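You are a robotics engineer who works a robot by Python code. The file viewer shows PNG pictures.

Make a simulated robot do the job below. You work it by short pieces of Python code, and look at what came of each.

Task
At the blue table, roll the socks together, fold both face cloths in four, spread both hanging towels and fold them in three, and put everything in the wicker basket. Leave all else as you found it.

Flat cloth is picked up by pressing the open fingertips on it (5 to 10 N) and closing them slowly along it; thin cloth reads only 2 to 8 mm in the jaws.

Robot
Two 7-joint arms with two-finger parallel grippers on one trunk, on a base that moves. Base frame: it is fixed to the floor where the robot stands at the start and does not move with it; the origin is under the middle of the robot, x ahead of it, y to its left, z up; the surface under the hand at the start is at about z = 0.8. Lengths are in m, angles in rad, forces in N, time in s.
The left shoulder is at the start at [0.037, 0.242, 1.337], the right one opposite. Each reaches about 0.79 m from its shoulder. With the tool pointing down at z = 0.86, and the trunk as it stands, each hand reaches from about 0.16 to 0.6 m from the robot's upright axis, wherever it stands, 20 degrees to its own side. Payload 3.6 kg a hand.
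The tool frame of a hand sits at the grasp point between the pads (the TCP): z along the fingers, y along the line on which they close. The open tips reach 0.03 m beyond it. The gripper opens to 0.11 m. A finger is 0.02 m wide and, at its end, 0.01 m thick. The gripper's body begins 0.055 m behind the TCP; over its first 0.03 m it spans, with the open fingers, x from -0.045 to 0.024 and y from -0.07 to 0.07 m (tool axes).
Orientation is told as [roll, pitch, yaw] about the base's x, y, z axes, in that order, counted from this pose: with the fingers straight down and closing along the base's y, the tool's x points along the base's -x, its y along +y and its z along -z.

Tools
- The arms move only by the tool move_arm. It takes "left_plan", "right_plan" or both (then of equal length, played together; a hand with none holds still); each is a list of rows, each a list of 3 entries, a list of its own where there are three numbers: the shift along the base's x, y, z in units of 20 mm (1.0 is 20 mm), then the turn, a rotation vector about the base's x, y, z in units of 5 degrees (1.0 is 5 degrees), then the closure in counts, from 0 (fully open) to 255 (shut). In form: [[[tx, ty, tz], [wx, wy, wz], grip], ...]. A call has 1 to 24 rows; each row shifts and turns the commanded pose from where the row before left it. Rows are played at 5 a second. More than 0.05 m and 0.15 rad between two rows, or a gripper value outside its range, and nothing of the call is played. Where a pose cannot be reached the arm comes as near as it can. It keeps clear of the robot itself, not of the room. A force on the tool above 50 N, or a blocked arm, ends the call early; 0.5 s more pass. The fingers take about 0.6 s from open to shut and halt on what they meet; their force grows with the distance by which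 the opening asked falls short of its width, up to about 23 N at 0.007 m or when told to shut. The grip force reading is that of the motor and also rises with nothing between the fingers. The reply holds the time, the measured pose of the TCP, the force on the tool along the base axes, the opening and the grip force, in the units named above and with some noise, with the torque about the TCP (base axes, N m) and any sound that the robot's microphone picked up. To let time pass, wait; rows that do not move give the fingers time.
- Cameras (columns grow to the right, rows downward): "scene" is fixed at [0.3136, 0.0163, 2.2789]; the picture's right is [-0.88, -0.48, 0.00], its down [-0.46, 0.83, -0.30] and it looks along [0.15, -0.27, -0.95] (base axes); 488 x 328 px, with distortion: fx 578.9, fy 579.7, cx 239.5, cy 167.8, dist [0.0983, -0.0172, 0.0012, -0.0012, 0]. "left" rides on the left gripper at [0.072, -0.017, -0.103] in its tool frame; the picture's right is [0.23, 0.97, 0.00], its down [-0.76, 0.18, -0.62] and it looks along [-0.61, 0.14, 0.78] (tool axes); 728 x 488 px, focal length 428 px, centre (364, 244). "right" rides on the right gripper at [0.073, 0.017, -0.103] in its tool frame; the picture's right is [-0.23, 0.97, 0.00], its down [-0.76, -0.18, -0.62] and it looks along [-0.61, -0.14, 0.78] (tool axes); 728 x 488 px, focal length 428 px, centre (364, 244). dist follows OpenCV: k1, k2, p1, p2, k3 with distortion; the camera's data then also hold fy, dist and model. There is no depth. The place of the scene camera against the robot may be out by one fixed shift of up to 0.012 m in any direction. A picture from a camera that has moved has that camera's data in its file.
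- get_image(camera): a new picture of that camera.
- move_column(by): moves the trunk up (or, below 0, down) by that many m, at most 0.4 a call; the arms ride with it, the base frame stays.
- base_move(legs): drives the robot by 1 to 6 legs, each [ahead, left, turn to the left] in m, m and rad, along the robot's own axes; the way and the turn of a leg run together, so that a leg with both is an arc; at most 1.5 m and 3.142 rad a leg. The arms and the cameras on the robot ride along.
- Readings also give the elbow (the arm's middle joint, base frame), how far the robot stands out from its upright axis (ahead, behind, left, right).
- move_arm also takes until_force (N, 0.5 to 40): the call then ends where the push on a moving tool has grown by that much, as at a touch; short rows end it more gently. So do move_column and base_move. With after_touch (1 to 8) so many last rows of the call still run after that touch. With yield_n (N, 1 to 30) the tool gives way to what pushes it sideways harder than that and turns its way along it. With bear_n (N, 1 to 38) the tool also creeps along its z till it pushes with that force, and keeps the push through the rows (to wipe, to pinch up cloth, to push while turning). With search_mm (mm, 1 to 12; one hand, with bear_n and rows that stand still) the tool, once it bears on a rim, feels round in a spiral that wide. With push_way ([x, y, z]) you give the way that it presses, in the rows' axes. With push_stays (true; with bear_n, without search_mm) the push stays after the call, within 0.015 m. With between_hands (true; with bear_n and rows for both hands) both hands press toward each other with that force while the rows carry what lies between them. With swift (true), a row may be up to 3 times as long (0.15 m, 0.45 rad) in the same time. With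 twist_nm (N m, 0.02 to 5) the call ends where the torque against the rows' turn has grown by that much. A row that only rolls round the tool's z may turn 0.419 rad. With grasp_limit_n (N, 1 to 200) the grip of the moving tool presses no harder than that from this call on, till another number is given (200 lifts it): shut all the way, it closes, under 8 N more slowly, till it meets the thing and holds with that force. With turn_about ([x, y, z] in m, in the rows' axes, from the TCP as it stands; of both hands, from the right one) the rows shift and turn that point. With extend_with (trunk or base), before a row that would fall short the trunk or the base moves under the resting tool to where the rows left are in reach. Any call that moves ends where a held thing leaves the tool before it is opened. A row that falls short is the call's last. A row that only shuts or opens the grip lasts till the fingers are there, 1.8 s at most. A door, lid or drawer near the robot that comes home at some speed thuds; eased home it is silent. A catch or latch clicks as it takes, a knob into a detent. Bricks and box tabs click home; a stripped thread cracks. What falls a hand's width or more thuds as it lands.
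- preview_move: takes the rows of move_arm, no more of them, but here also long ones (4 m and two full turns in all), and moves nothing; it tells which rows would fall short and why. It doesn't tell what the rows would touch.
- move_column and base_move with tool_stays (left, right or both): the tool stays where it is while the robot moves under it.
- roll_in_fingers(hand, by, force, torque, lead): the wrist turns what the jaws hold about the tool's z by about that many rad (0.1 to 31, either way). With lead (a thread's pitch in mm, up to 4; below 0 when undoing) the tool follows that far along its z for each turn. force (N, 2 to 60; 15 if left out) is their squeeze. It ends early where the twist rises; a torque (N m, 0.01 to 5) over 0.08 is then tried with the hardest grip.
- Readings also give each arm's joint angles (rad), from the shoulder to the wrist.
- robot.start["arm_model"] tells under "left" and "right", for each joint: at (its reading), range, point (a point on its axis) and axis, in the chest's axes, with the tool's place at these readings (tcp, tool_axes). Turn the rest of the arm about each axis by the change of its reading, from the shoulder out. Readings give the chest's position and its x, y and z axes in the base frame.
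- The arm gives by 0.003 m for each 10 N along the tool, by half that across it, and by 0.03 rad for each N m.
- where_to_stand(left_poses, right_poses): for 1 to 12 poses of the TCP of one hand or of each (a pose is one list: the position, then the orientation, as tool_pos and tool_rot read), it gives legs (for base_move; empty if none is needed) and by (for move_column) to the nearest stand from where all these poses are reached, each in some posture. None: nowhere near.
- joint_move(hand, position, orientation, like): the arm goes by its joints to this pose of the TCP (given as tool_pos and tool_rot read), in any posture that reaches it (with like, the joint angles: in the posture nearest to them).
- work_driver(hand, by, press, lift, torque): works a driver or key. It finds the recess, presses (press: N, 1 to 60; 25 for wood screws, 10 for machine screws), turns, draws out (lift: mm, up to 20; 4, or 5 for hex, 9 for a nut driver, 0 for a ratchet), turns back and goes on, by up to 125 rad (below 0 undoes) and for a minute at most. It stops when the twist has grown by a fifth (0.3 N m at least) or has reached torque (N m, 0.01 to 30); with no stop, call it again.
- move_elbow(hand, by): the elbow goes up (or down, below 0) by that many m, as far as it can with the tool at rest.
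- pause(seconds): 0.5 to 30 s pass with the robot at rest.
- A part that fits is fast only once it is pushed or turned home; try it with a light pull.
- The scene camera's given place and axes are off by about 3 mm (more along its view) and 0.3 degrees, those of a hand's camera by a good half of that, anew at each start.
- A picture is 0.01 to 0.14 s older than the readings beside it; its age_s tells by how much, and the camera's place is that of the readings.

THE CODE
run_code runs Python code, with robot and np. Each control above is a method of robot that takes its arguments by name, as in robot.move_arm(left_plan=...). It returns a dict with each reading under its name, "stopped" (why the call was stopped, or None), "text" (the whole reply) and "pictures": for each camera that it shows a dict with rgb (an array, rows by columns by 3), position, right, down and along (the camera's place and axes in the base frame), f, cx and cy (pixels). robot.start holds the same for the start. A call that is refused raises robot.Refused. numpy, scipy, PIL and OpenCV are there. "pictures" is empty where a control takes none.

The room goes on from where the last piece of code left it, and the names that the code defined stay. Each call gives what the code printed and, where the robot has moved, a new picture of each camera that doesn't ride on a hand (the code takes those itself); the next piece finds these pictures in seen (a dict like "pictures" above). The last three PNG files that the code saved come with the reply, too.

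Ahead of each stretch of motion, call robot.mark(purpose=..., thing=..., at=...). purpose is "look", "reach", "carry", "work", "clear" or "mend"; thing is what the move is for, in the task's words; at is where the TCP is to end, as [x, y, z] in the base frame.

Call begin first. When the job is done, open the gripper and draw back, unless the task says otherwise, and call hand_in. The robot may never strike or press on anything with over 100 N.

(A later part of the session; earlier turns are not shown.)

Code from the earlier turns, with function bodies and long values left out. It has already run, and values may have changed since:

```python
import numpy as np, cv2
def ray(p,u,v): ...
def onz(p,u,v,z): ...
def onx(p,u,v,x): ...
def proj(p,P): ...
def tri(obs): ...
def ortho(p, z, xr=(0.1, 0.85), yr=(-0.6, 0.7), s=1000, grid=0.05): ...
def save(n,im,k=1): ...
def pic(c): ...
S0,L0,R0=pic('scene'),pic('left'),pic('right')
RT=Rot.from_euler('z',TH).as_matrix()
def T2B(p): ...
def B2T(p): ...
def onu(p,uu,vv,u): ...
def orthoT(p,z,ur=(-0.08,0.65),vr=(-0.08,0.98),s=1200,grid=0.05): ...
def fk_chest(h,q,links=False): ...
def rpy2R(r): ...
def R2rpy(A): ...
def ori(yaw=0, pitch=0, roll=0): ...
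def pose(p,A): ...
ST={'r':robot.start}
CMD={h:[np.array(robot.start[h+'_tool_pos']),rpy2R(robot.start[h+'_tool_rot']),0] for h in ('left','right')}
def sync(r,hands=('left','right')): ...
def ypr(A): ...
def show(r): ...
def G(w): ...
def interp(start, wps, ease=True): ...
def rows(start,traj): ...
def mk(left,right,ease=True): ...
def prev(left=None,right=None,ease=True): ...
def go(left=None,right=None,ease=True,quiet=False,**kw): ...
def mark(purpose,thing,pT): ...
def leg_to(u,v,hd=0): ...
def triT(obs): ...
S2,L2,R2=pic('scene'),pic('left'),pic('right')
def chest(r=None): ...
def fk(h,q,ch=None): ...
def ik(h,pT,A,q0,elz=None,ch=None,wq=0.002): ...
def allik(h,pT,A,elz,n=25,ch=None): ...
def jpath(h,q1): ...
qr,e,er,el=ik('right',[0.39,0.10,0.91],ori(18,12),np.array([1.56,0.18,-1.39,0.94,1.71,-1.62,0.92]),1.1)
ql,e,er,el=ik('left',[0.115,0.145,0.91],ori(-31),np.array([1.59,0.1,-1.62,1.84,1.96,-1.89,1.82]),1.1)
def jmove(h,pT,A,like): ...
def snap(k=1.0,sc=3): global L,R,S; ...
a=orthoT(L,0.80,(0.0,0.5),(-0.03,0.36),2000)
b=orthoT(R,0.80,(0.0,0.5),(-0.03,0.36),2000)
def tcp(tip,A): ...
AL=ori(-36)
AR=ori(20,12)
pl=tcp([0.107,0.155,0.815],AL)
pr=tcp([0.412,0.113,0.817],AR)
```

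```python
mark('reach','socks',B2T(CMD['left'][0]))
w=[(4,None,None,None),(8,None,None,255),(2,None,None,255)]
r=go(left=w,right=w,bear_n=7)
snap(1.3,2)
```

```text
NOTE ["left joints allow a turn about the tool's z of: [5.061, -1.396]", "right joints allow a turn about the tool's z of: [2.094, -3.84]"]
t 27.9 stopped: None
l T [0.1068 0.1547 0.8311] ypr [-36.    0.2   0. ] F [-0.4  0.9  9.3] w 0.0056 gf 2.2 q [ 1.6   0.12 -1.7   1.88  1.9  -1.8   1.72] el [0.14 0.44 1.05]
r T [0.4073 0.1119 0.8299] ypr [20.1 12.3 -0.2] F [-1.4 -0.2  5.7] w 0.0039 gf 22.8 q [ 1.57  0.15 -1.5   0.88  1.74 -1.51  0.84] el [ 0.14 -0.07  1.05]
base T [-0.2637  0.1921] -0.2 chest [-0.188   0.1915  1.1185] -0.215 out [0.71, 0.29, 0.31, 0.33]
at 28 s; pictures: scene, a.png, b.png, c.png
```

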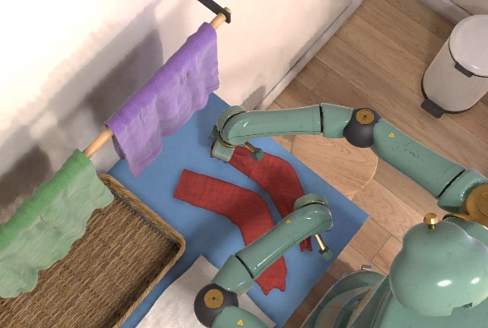

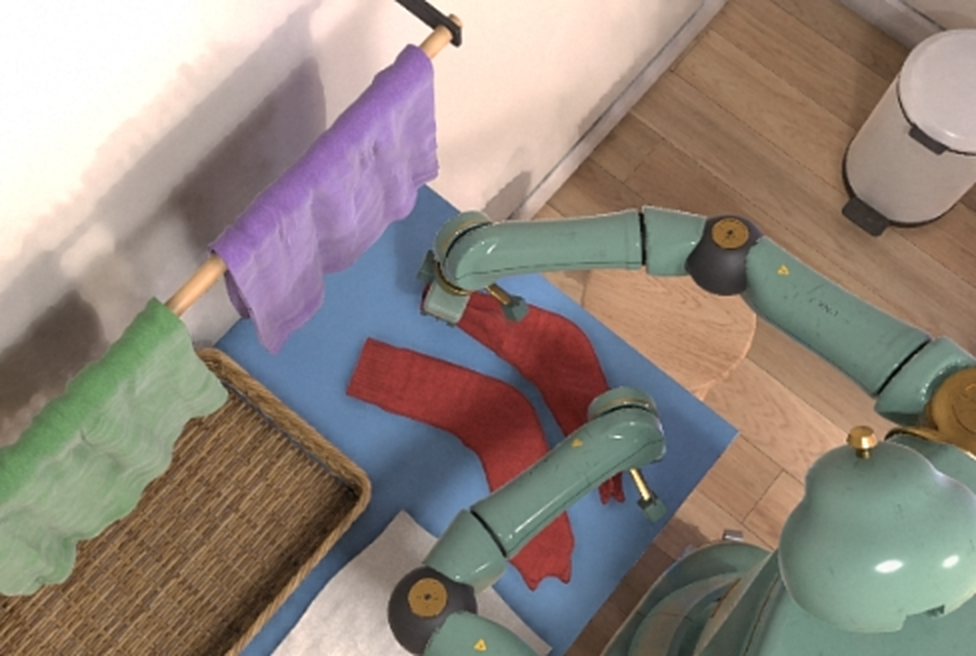

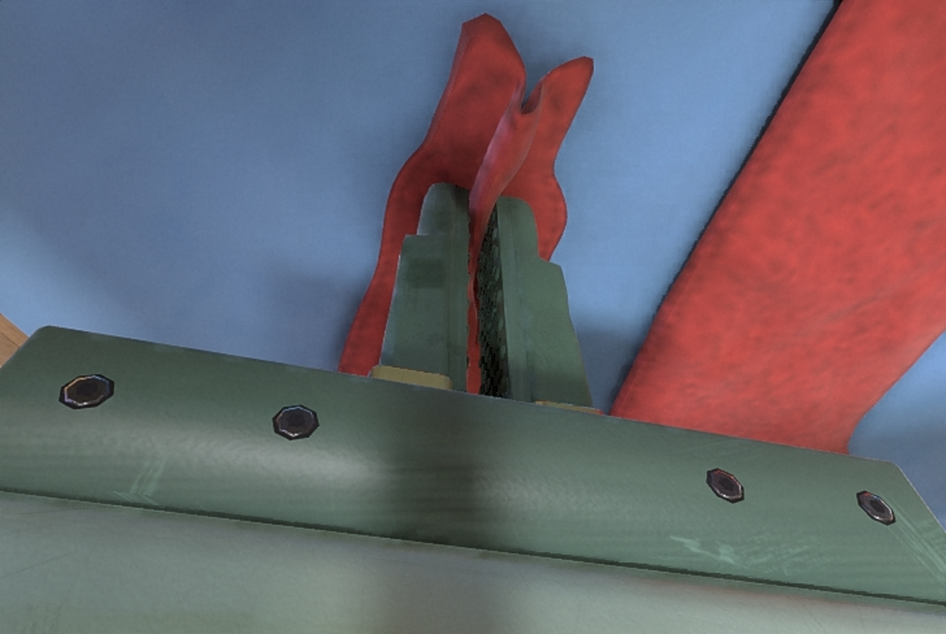

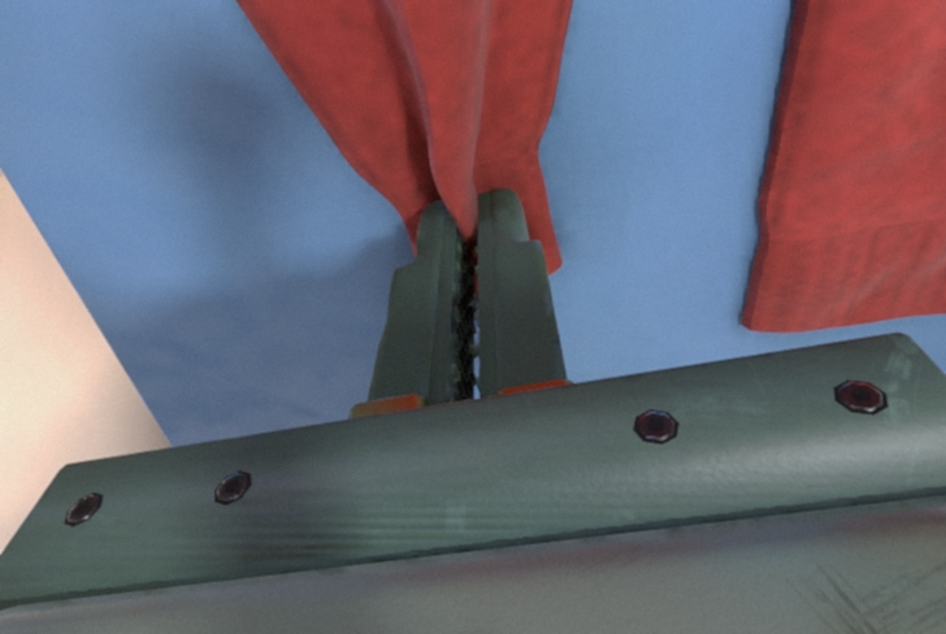

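```python
def tip(h): return B2T(CMD[h][0]+0.03*CMD[h][1][:,2])
tl,tr_=tip('left'),tip('right'); print(tl,tr_)
AR2=ori(20,26)
Lw=[(7,tcp(tl+[0,0.015,0.10],AL),AL,255),(5,tcp(tl+[0,0.075,0.095],AL),AL,255)]
Rw=[(7,tcp(tr_+[0,0.015,0.10],ori(20,20)),ori(20,20),255),(5,tcp(tr_+[0,0.075,0.095],AR2),AR2,255)]
_=prev(Lw+[(6,tcp(tl+[0,0.132,0.008],AL),AL,255)],Rw+[(6,tcp(tr_+[0,0.132,0.008],AR2),AR2,255)])
mark('carry','socks',tcp(tl+[0,0.132,0.008],AL))
r=go(Lw,Rw)
snap(1.3,3)
```

```text
[0.1069 0.1546 0.8011] [0.4134 0.114  0.8006]
left rows 18 max step 0.024 0.0
right rows 18 max step 0.024 0.021
(every 1) every row is in reach
NOTE ["left joints allow a turn about the tool's z of: [5.236, -2.443]", "right joints allow a turn about the tool's z of: [1.92, -4.014]"]
t 30.8 stopped: None
l T [0.1074 0.2291 0.9237] ypr [-35.9  -0.3   0. ] F [ 0.2 -0.3  0. ] w 0.0036 gf 22.9 q [ 1.83  0.37 -1.61  2.13  2.18 -1.86  1.73] el [0.14 0.52 1.12]
r T [0.4015 0.1843 0.9185] ypr [20.1 26.1  0. ] F [-0.6  0.3 -0.2] w 0.0036 gf 22.7 q [ 1.7   0.16 -1.49  1.17  1.6  -1.46  1.12] el [ 0.14 -0.07  1.09]
base T [-0.2637  0.1921] -0.2 chest [-0.1865  0.1911  1.1177] -0.217 out [0.69, 0.29, 0.38, 0.33]
at 31 s; pictures: scene, a.png, b.png, c.png
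```

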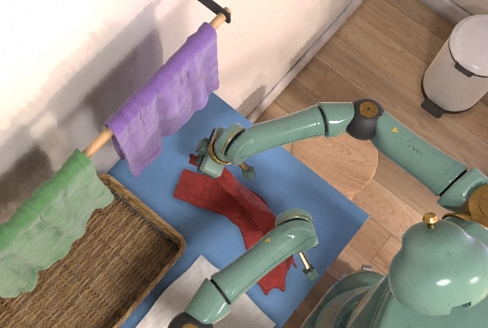

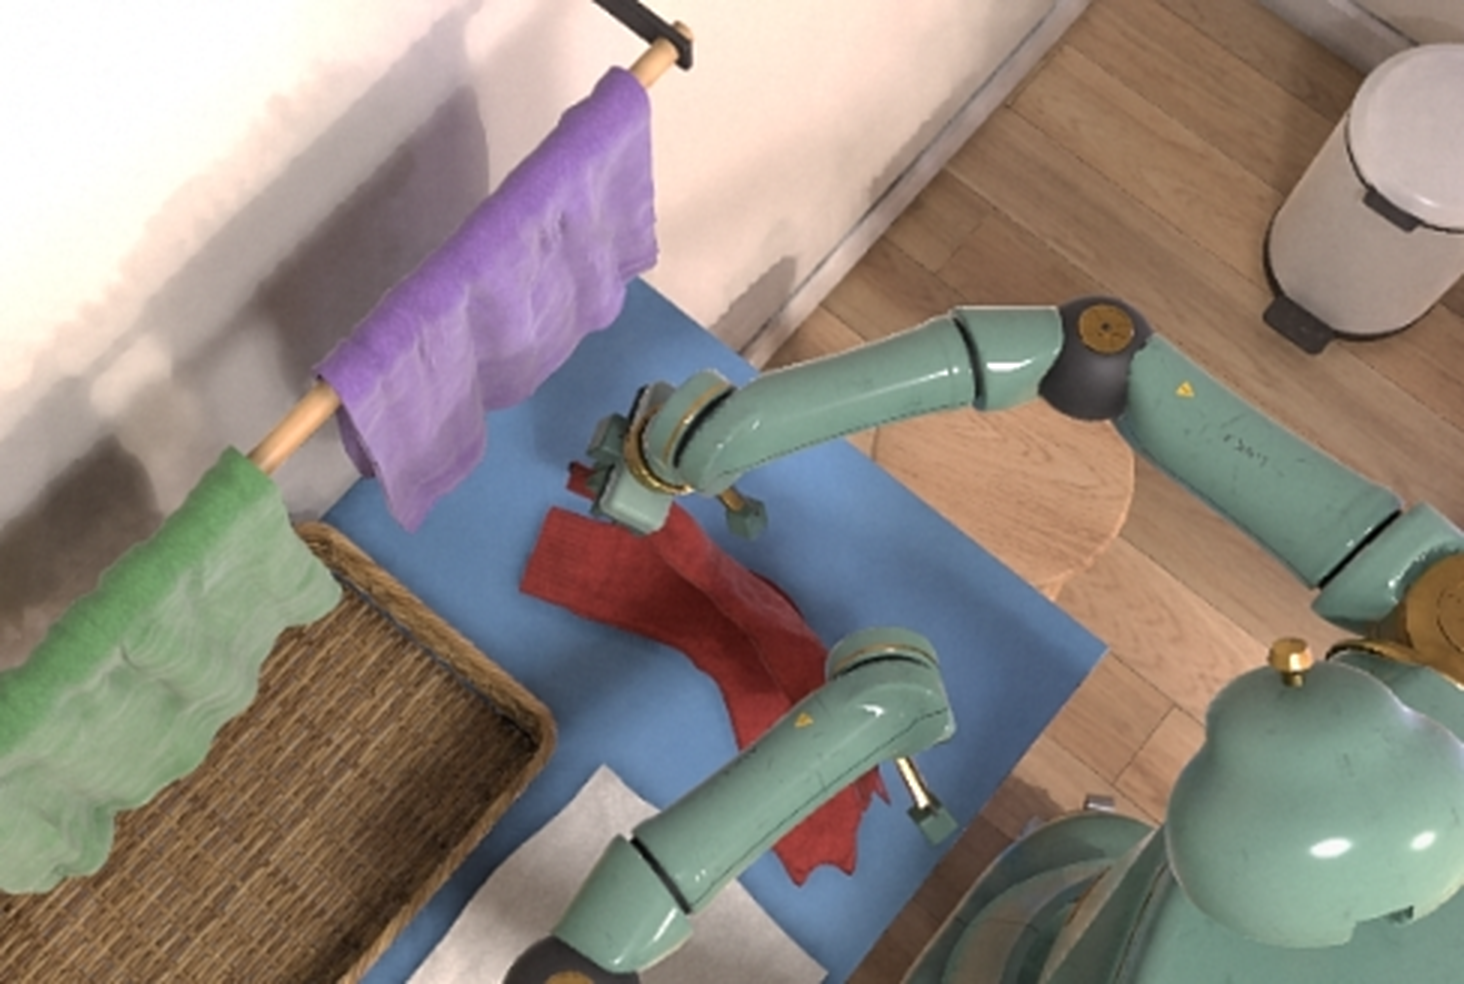

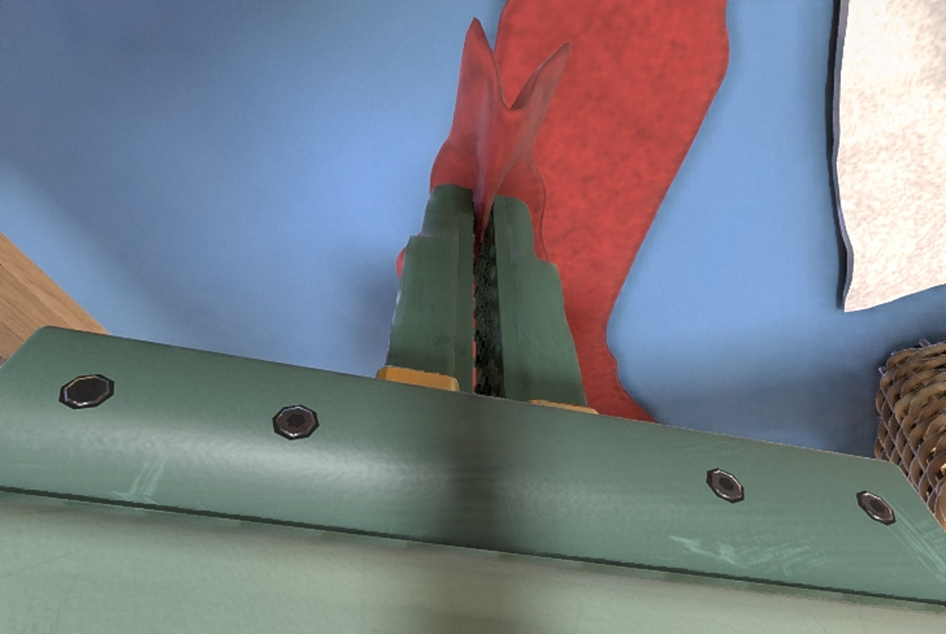

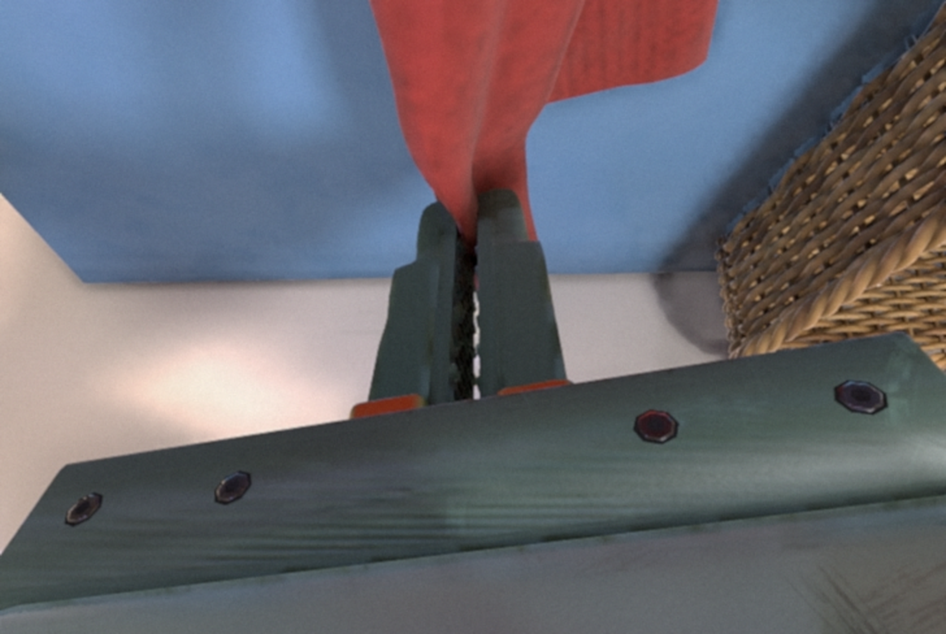

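```python
Lw=[(3,tcp(tl+[0,0.115,0.055],AL),AL,255),(4,tcp(tl+[0,0.132,0.006],AL),AL,255),(5,None,None,G(0.047))]
Rw=[(3,tcp(tr_+[0,0.115,0.055],AR2),AR2,255),(4,tcp(tr_+[0,0.132,0.008],AR2),AR2,255),(5,None,None,G(0.047))]
r=go(Lw,Rw)
snap(1.3,3)
```

```text
NOTE ["left joints allow a turn about the tool's z of: [5.061, -1.396]", "right joints allow a turn about the tool's z of: [1.92, -4.014]"]
t 33.8 stopped: None
l T [0.1074 0.2863 0.8341] ypr [-35.9  -0.5  -0. ] F [0.3 0.4 1.5] w 0.047 gf 0.0 q [ 1.58  0.56 -1.68  2.2   1.88 -1.82  1.61] el [0.11 0.57 1.05]
r T [0.4013 0.2417 0.8322] ypr [20.2 26.1  0. ] F [-0.8  0.6  2.4] w 0.0468 gf 0.0 q [ 1.55 -0.06 -1.53  0.88  1.43 -1.29  1.04] el [ 0.13 -0.    1.04]
base T [-0.2637  0.1921] -0.2 chest [-0.1867  0.1913  1.1174] -0.217 out [0.7, 0.29, 0.44, 0.3]
at 34 s; pictures: scene, a.png, b.png, c.png
```

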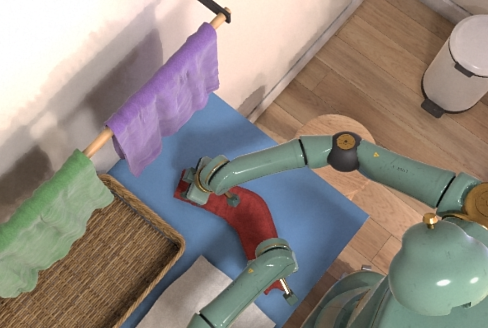

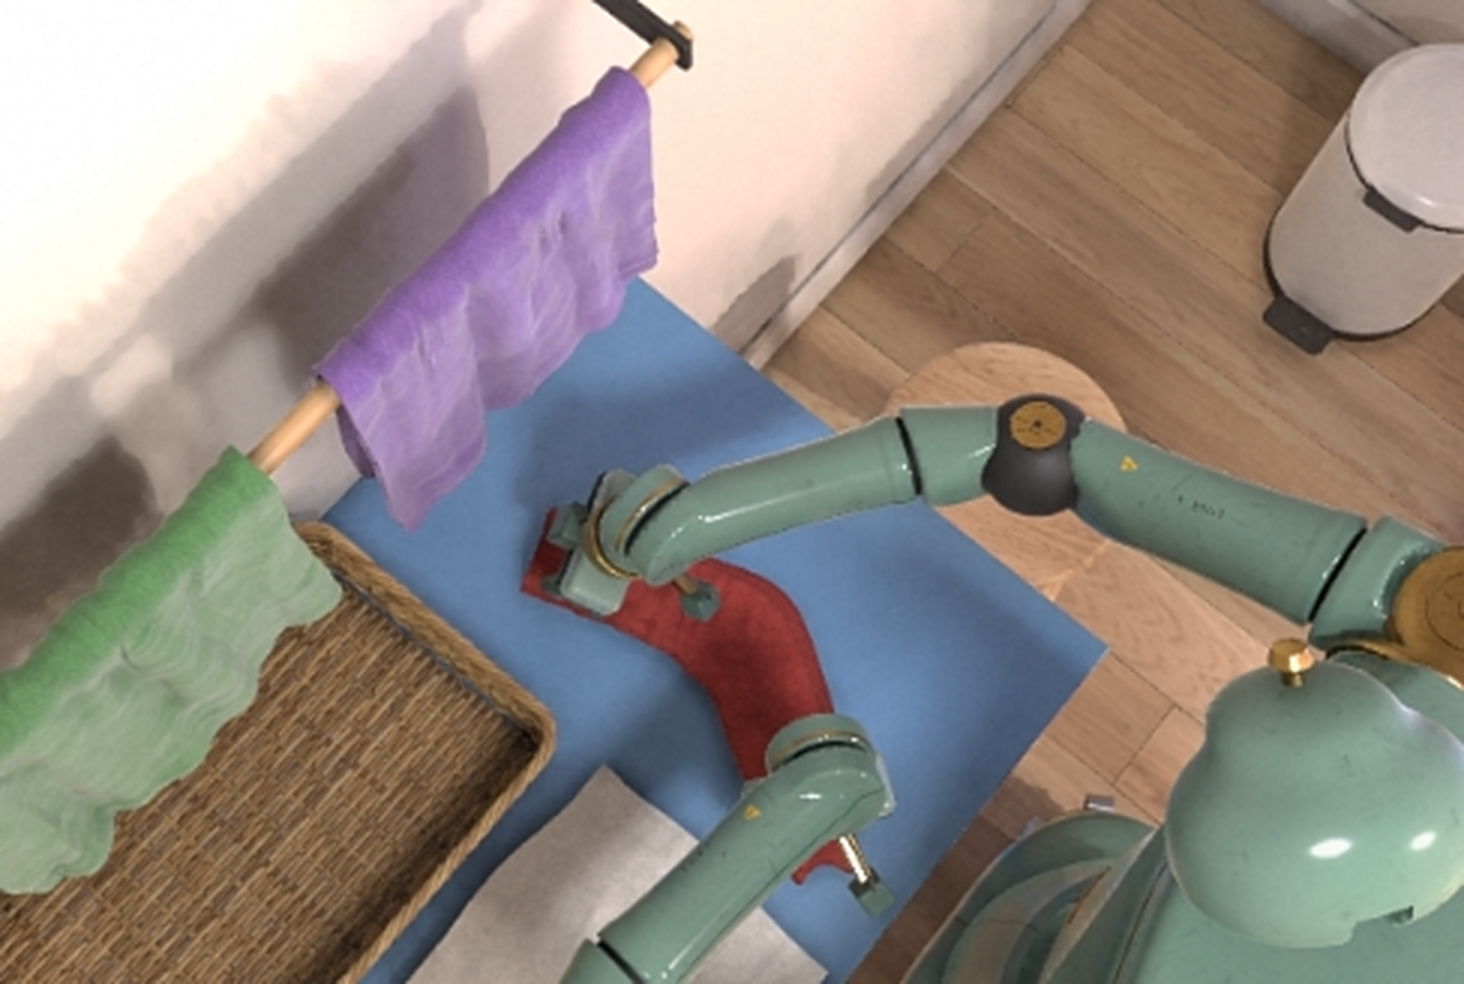

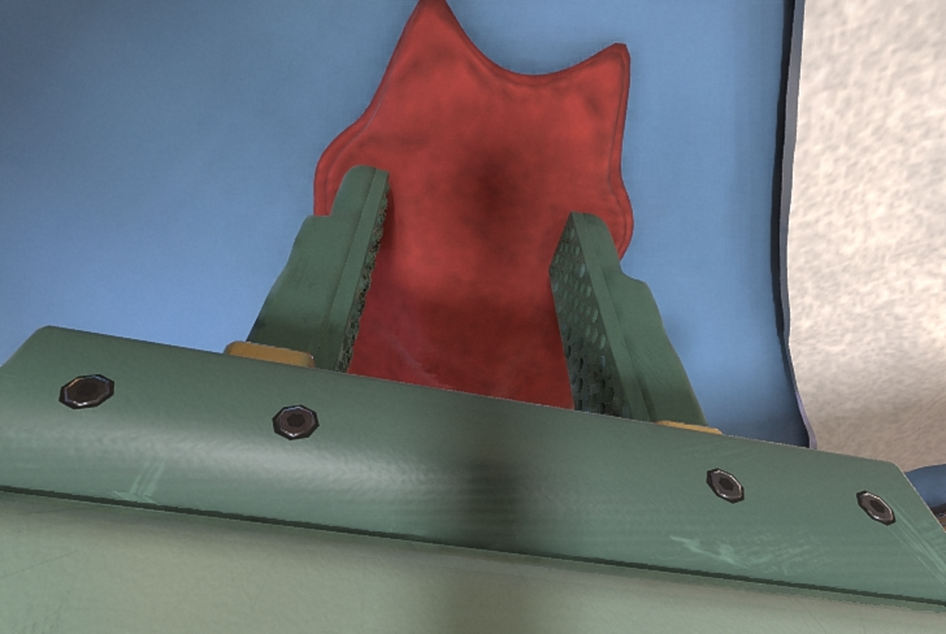

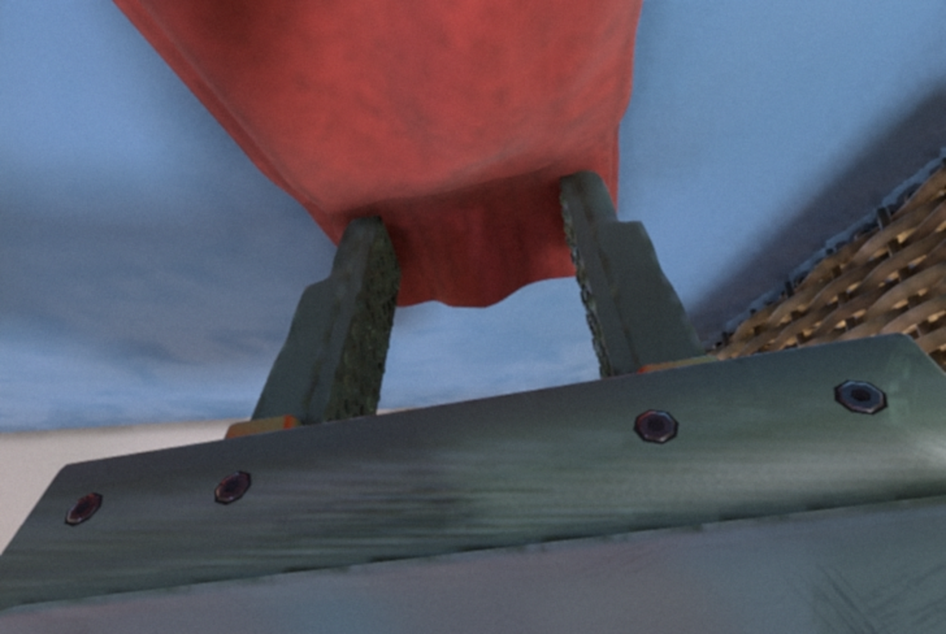

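```python
d1=np.array([np.cos(np.radians(-36)),np.sin(np.radians(-36)),0]); toe=np.array([0.076,0.307,0])
A1=ori(54,0,-6)
pR=tcp(toe+0.0125*d1+[0,0,0.835],A1)
Lw=[(3,B2T(CMD['left'][0])+[0,0.005,0.05],None,None),(11,[0.21,0.45,0.98],ori(-108,20),None)]
Rw=[(4,B2T(CMD['right'][0])+[-0.02,-0.005,0.06],ori(22,20),None),(6,[0.22,0.23,0.90],ori(40,8),G(0.04)),(7,pR,A1,G(0.036))]
_=prev(Lw,Rw)
q=np.array(ST['r']['right_joint angles'])
for s,rl,z in ((0.0125,-6,0.80),(0.03,10,0.86),(0.09,50,0.815),(0.05,-45,0.81),(0.16,50,0.82)):
    A=ori(54,0,rl); q,e,er,el=ik('right',tcp(toe+s*d1+[0,0,z],A),A,q,1.05); print(s,rl,q.round(2),round(e,3),round(er,3),el.round(2))
```

```text
left rows 17 max step 0.027 0.118
right rows 17 max step 0.033 0.063
(every 1) every row is in reach
0.0125 -6 [ 1.59 -0.18 -1.72  1.68  1.92 -1.91  1.55] 0.0 0.0 [0.13 0.03 1.05]
0.03 10 [ 1.58 -0.   -1.49  1.71  2.11 -1.9   1.37] 0.0 0.0 [ 0.14 -0.02  1.05]
0.09 50 [ 1.61  0.17 -1.82  1.24  2.84 -1.47  0.28] 0.0 0.0 [ 0.14 -0.08  1.05]
0.05 -45 [ 1.51 -0.4  -1.88  1.57  2.22 -2.86  2.32] 0.006 0.017 [0.09 0.1  1.03]
0.16 50 [ 1.54  0.17 -1.65  0.98  2.86 -1.81  0.32] 0.0 0.001 [ 0.13 -0.07  1.03]
at 35 s; pictures: scene
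```

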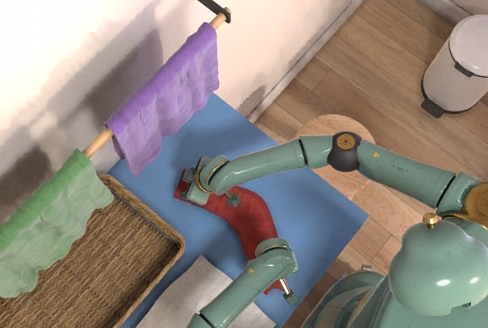

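```python
def rollori(h,phi,a):
    # closing line along direction phi; a>0: fingers point forward along phi
    return ori(phi+90,0,-a) if h=='right' else ori(phi-90,0,a)
def rng(h,p,phi):
    q0=np.array(ST['r'][h+'_joint angles']); out=[]
    q0,e,er,el=ik(h,tcp(p,rollori(h,phi,0)),rollori(h,phi,0),q0,1.05)
    if e>0.002: return None
    for sg in (1,-1):
        q=q0;best=0
        for a in range(10,71,10):
            A=rollori(h,phi,sg*a); q,e,er,el=ik(h,tcp(p,A),A,q,None)
            if e>0.002 or er>0.01 or el[2]<0.9: break
            best=sg*a
        out.append(best)
    return out
for p in ([0.12,0.27,0.81],[0.2,0.2,0.81],[0.15,0.1,0.81],[0.28,0.2,0.81]):
    for h in ('left','right'):
        print(p,h,[(phi,rng(h,p,phi)) for phi in (-60,-36,-10,20,50)])
```

```text
[0.12, 0.27, 0.81] left [(-60, [70, -40]), (-36, [30, -40]), (-10, [70, -40]), (20, [60, -50]), (50, [60, -70])]
[0.12, 0.27, 0.81] right [(-60, [30, -60]), (-36, [40, -70]), (-10, [60, -60]), (20, [70, -40]), (50, [70, -30])]
[0.2, 0.2, 0.81] left [(-60, [70, -40]), (-36, [70, -40]), (-10, [70, -40]), (20, [70, -50]), (50, [60, -70])]
[0.2, 0.2, 0.81] right [(-60, [50, -70]), (-36, [60, -70]), (-10, [70, -50]), (20, [70, -40]), (50, [60, -30])]
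[0.15, 0.1, 0.81] left [(-60, [60, -20]), (-36, [70, -30]), (-10, [70, -40]), (20, [50, -60]), (50, [30, -70])]
[0.15, 0.1, 0.81] right [(-60, [70, -70]), (-36, [70, -60]), (-10, [70, -40]), (20, [70, -40]), (50, [70, -40])]
[0.28, 0.2, 0.81] left [(-60, [70, -20]), (-36, [70, -20]), (-10, [70, -20]), (20, [70, -30]), (50, [70, -50])]
[0.28, 0.2, 0.81] right [(-60, [50, -70]), (-36, [70, -40]), (-10, [70, -20]), (20, [70, -20]), (50, [60, -20])]
at 35 s; pictures: none, as the robot has not moved
```

```python
mark('reach','socks',pR)
r=go(Lw,Rw)
snap(1.3,3)
```

```text
NOTE ["left joints allow a turn about the tool's z of: [3.316, -3.665]", "right joints allow a turn about the tool's z of: [1.745, -4.887]"]
t 39.3 stopped: None
l T [0.2103 0.4499 0.9772] ypr [-107.8   20.     0. ] F [0. 0. 0.] w 0.047 gf 0.0 q [ 1.54  1.04 -1.12  1.86  2.51 -2.05 -0.35] el [0.01 0.69 1.08]
r T [0.0834 0.301  0.8613] ypr [54.   0.2 -5.8] F [-0.2 -0.1 -0.1] w 0.035 gf 0.0 q [ 1.74 -0.18 -1.74  1.72  2.01 -1.82  1.54] el [0.13 0.03 1.1 ]
base T [-0.2637  0.1921] -0.2 chest [-0.1871  0.1919  1.1191] -0.216 out [0.55, 0.29, 0.57, 0.3]
at 39 s; pictures: scene, a.png, b.png, c.png
```

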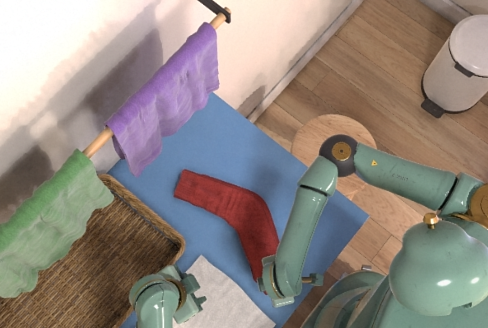

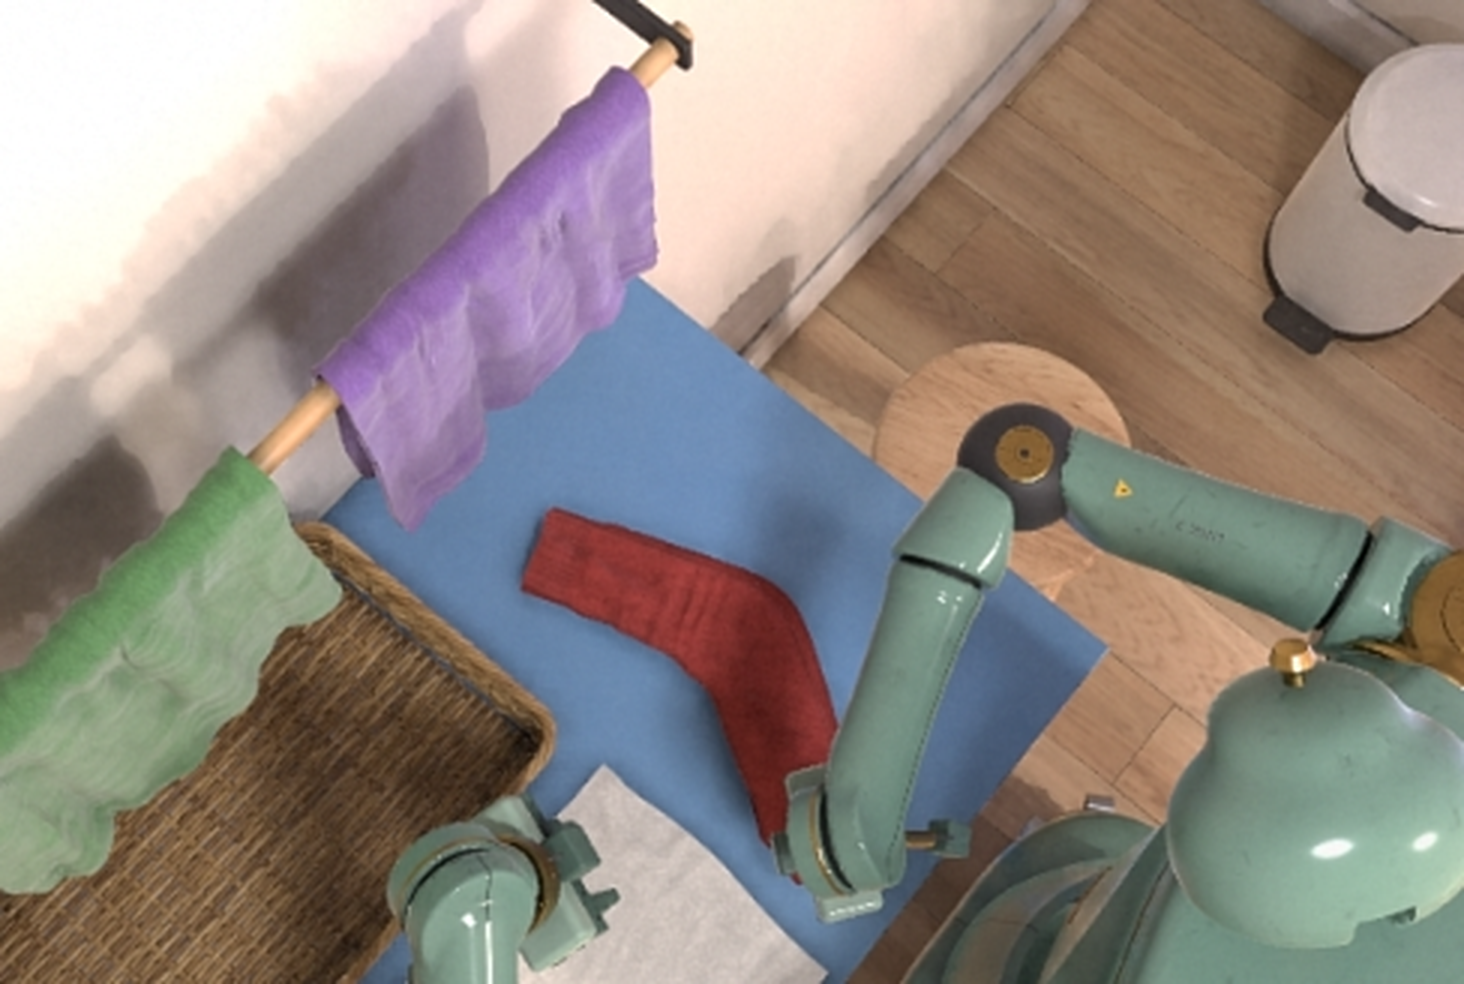

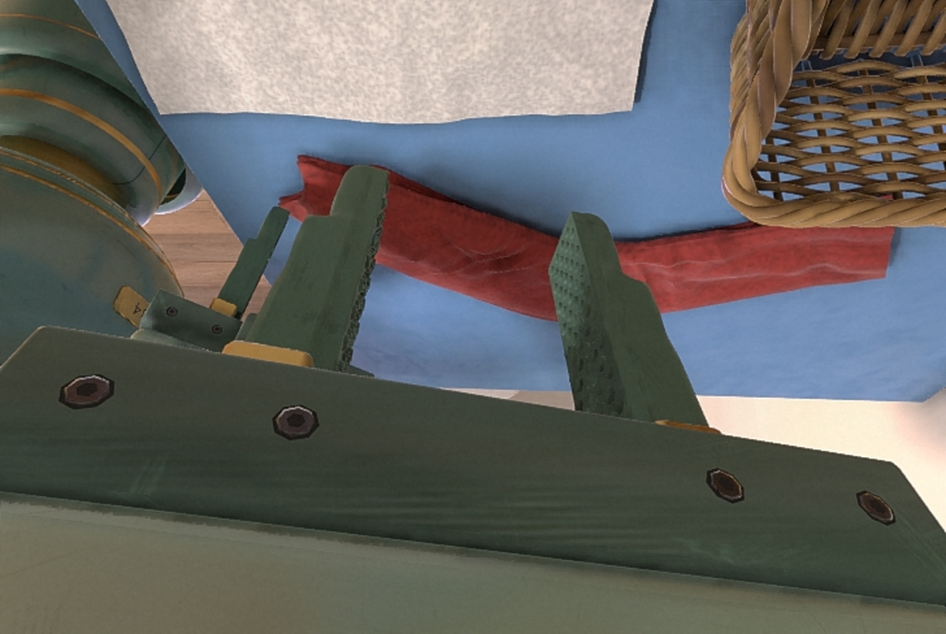

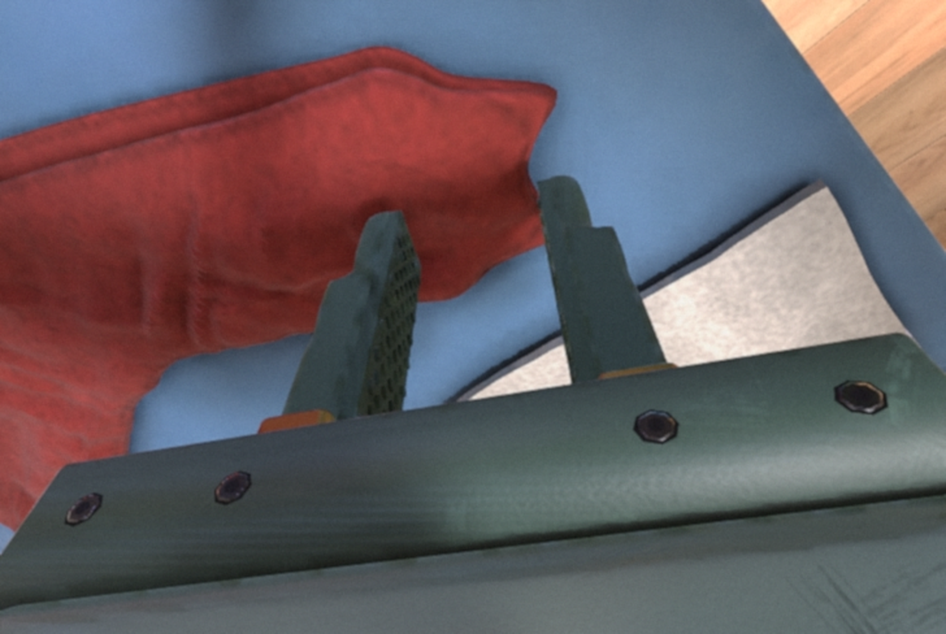

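```python
sync(ST['r'])
def overlay(p,pT,A,w,im=None,col=(0,255,0)):
    im=p['rgb'].copy() if im is None else im
    P=T2B(pT)
    for sg in (1,-1):
        c=[P+A@np.array([x,sg*(w/2+y),0.03]) for x,y in ((-.01,0),(.01,0),(.01,.01),(-.01,.01))]
        cv2.polylines(im,[np.round(proj(p,np.array(c))*8).astype(np.int32)],True,col,1,cv2.LINE_AA,3)
    return im
pp=tcp(toe+0.0125*d1+[0,0,0.801],A1)
im=overlay(R,pp,A1,0.036); im=overlay(R,B2T(CMD['right'][0]),CMD['right'][1],0.035,im,(255,255,0))
save('a',im[:300,150:600],3)
```

```text
at 39 s; pictures: a.png
```

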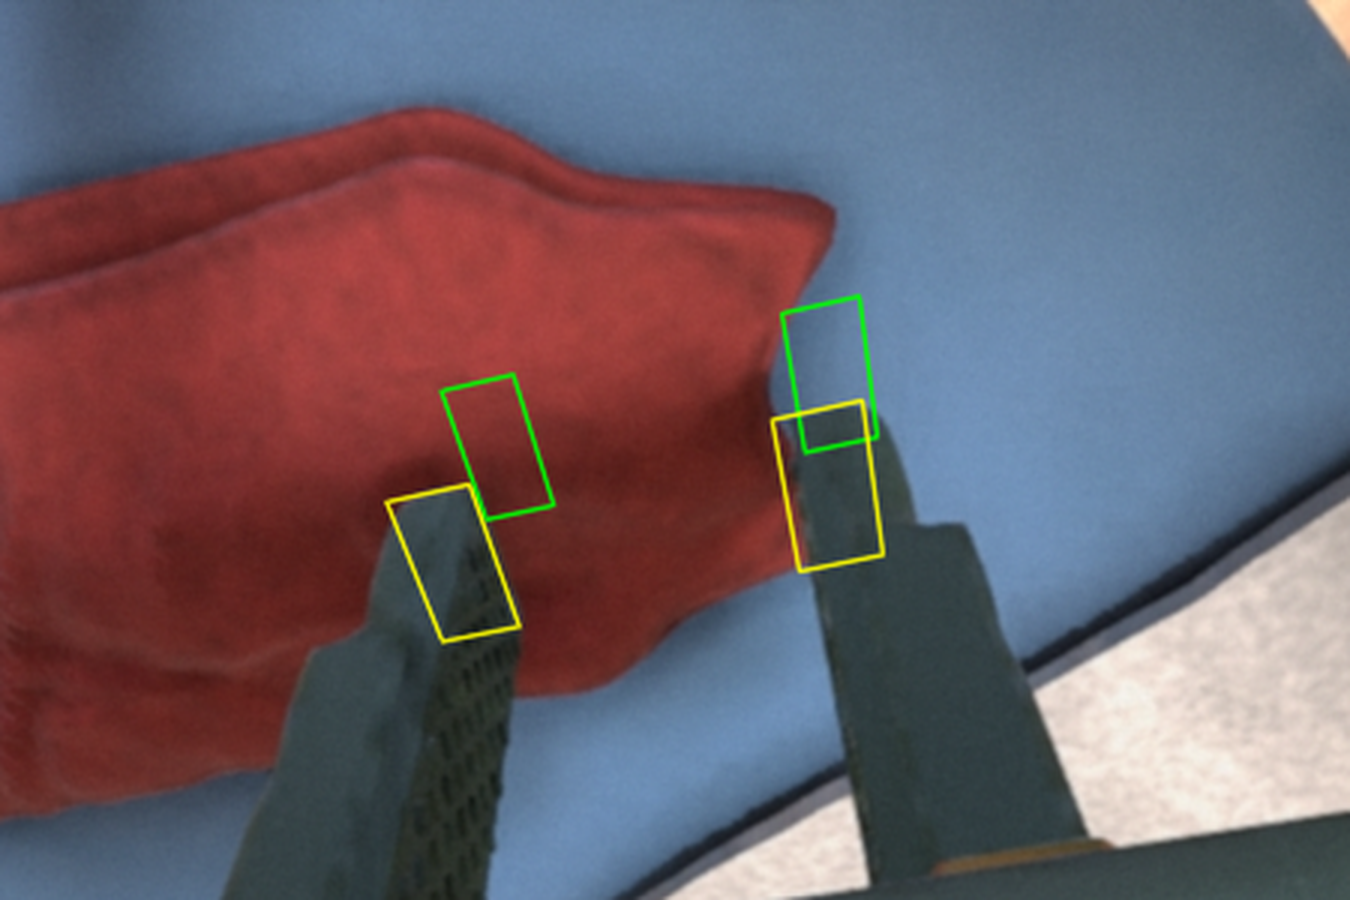

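```python
_go=go
def go(left=None,right=None,ease=True,quiet=False,**kw):
    tr,n=mk(left,right,ease)
    for h in tr:
        rw=rows(CMD[h],tr[h])
        assert max(np.linalg.norm(x[0]) for x in rw)*0.02<=0.05 and max(np.linalg.norm(x[1]) for x in rw)*np.radians(5)<=0.15,'step too long'
    for i in range(0,n,24):
        r=robot.move_arm(**{h+'_plan':rows(CMD[h],tr[h][i:i+24]) for h in tr},**kw)
        for h in tr: CMD[h]=list(tr[h][min(i+24,n)-1])
        if r['stopped'] or 'bear_n' in kw or 'extend_with' in kw: sync(r,tr.keys())
        if r['stopped']: break
    for h in tr:
        err=np.linalg.norm(CMD[h][0]-r[h+'_tool_pos'])
        if err>0.006: print('OFF',h,(np.array(r[h+'_tool_pos'])-CMD[h][0])@RT)
        if np.linalg.norm(r[h+'_force'])<1.2 and 0.0015<err: CMD[h][0]=np.array(r[h+'_tool_pos'])
    ST['r']=r
    extra=[l for l in r['text'].split('\n') if not any(l.startswith(k) for k in ('time_s','left_','right_','trunk travel','robot x','stands out','chest','left joints','right joints'))]
    if extra: print('NOTE',extra)
    if not quiet: show(r)
    return r
mark('reach','socks',pp)
go(right=[(4,pp+[0,0,0.003],A1,None)],quiet=True)
p=B2T(CMD['right'][0])
r=go(right=[(2,None,None,None),(7,p+0.015*d1,None,255),(2,None,None,255)],ease=False,bear_n=7)
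snap(1.3,3)
```

```text
t 42.9 stopped: None
l T [0.21   0.4497 0.9774] ypr [-107.8   20.     0. ] F [-0.1 -0.   0.1] w 0.047 gf 0.0 q [ 1.54  1.04 -1.12  1.86  2.52 -2.05 -0.35] el [0.01 0.69 1.08]
r T [0.0959 0.2932 0.831 ] ypr [54.1 -0.2 -5.9] F [-1.7  0.9  6.7] w 0.007 gf 6.7 q [ 1.66 -0.15 -1.77  1.68  1.93 -1.81  1.48] el [0.13 0.02 1.07]
base T [-0.2637  0.1921] -0.2 chest [-0.1871  0.1918  1.1183] -0.216 out [0.55, 0.29, 0.57, 0.3]
at 43 s; pictures: scene, a.png, b.png, c.png
```

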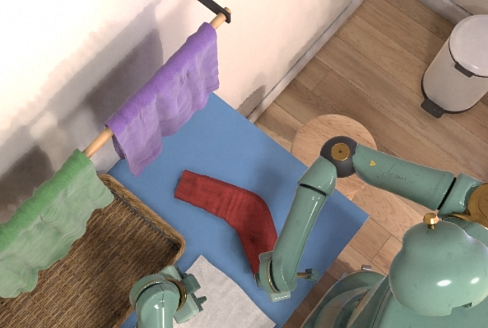

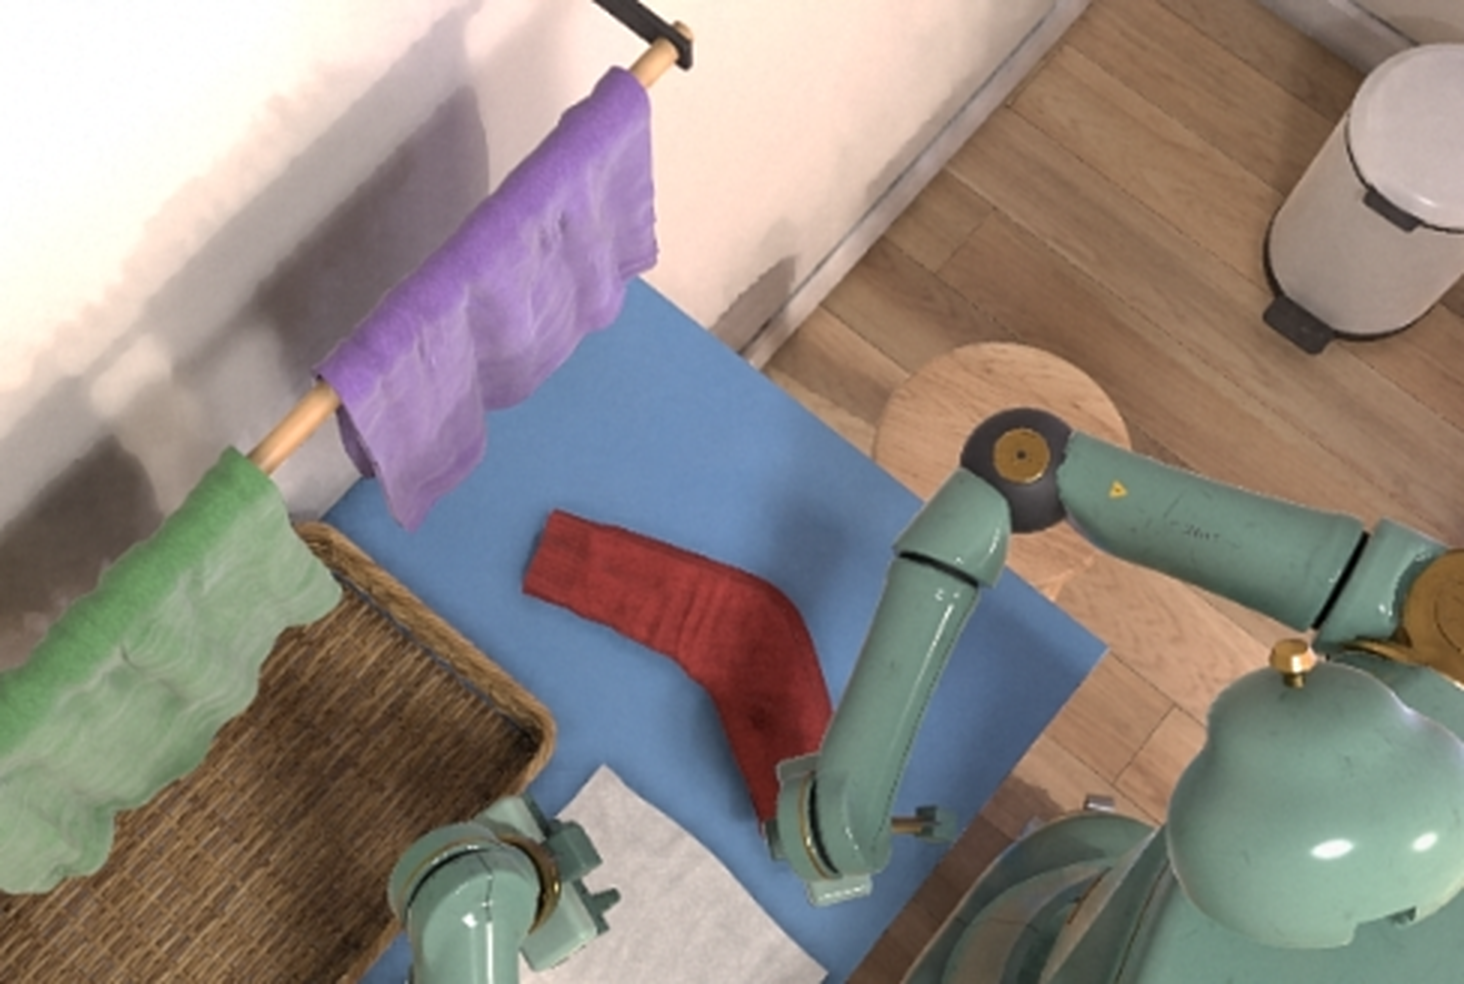

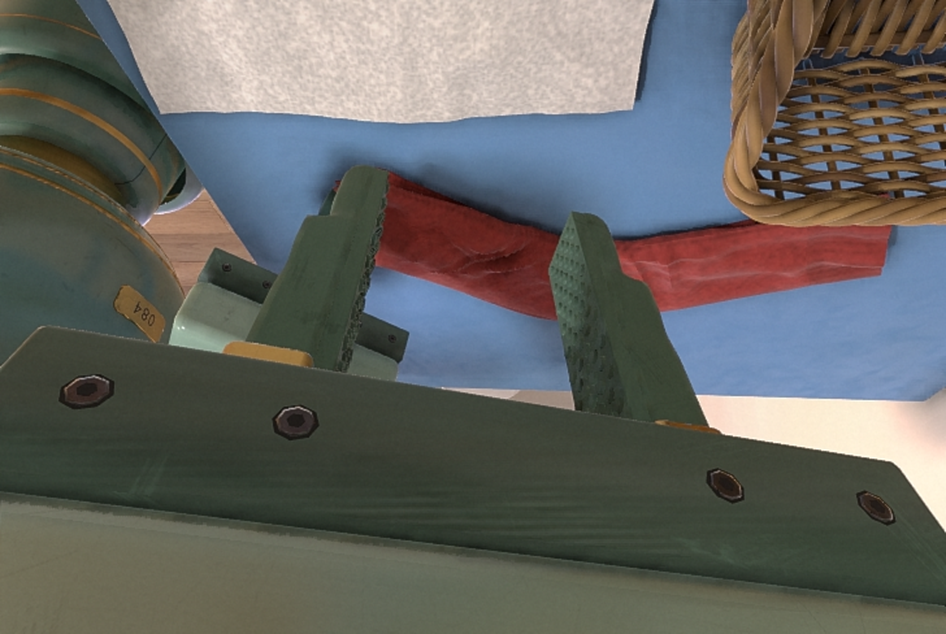

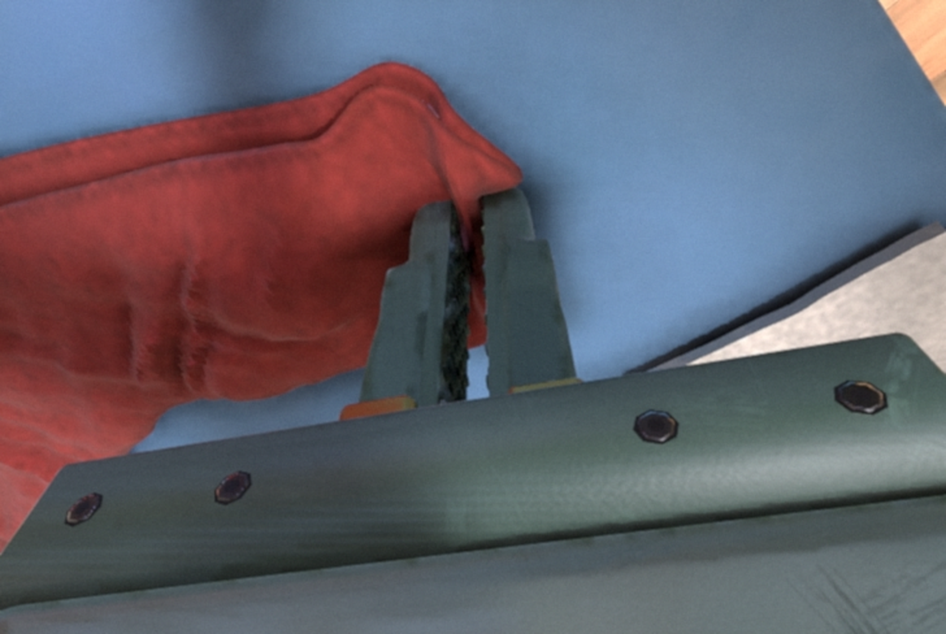

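```python
Z0=0.798
def sp(s,h,a,phi=-36,org=None,hand='right'):
    org=toe if org is None else org
    d=np.array([np.cos(np.radians(phi)),np.sin(np.radians(phi)),0]); A=rollori(hand,phi,a)
    return tcp(org+s*d+[0,0,Z0+h],A),A
W=[(3,*sp(0.036,0.03,0),255),(3,*sp(0.065,0.048,-20),255),(3,*sp(0.095,0.038,-38),255),(3,*sp(0.108,0.02,-48),255)]
_=prev(right=W)
mark('work','socks',W[-1][1])
r=go(right=W)
snap(1.3,3)
```

```text
right rows 12 max step 0.016 0.116
(every 1) every row is in reach
t 45.7 stopped: None
l T [0.2104 0.4495 0.9772] ypr [-107.8   20.     0. ] F [-0.1 -0.1 -0.1] w 0.047 gf 0.1 q [ 1.54  1.04 -1.12  1.86  2.52 -2.05 -0.35] el [0.01 0.69 1.08]
r T [0.1814 0.2299 0.8359] ypr [54.3  0.4 47.8] F [-0.1 -1.1  0.1] w 0.0059 gf 3.4 q [ 1.34  0.18 -1.34  1.22  2.52 -1.84  0.58] el [ 0.11 -0.08  0.98]
base T [-0.2637  0.1921] -0.2 chest [-0.1865  0.1916  1.1182] -0.216 out [0.62, 0.29, 0.57, 0.34]
at 46 s; pictures: scene, a.png, b.png, c.png
```

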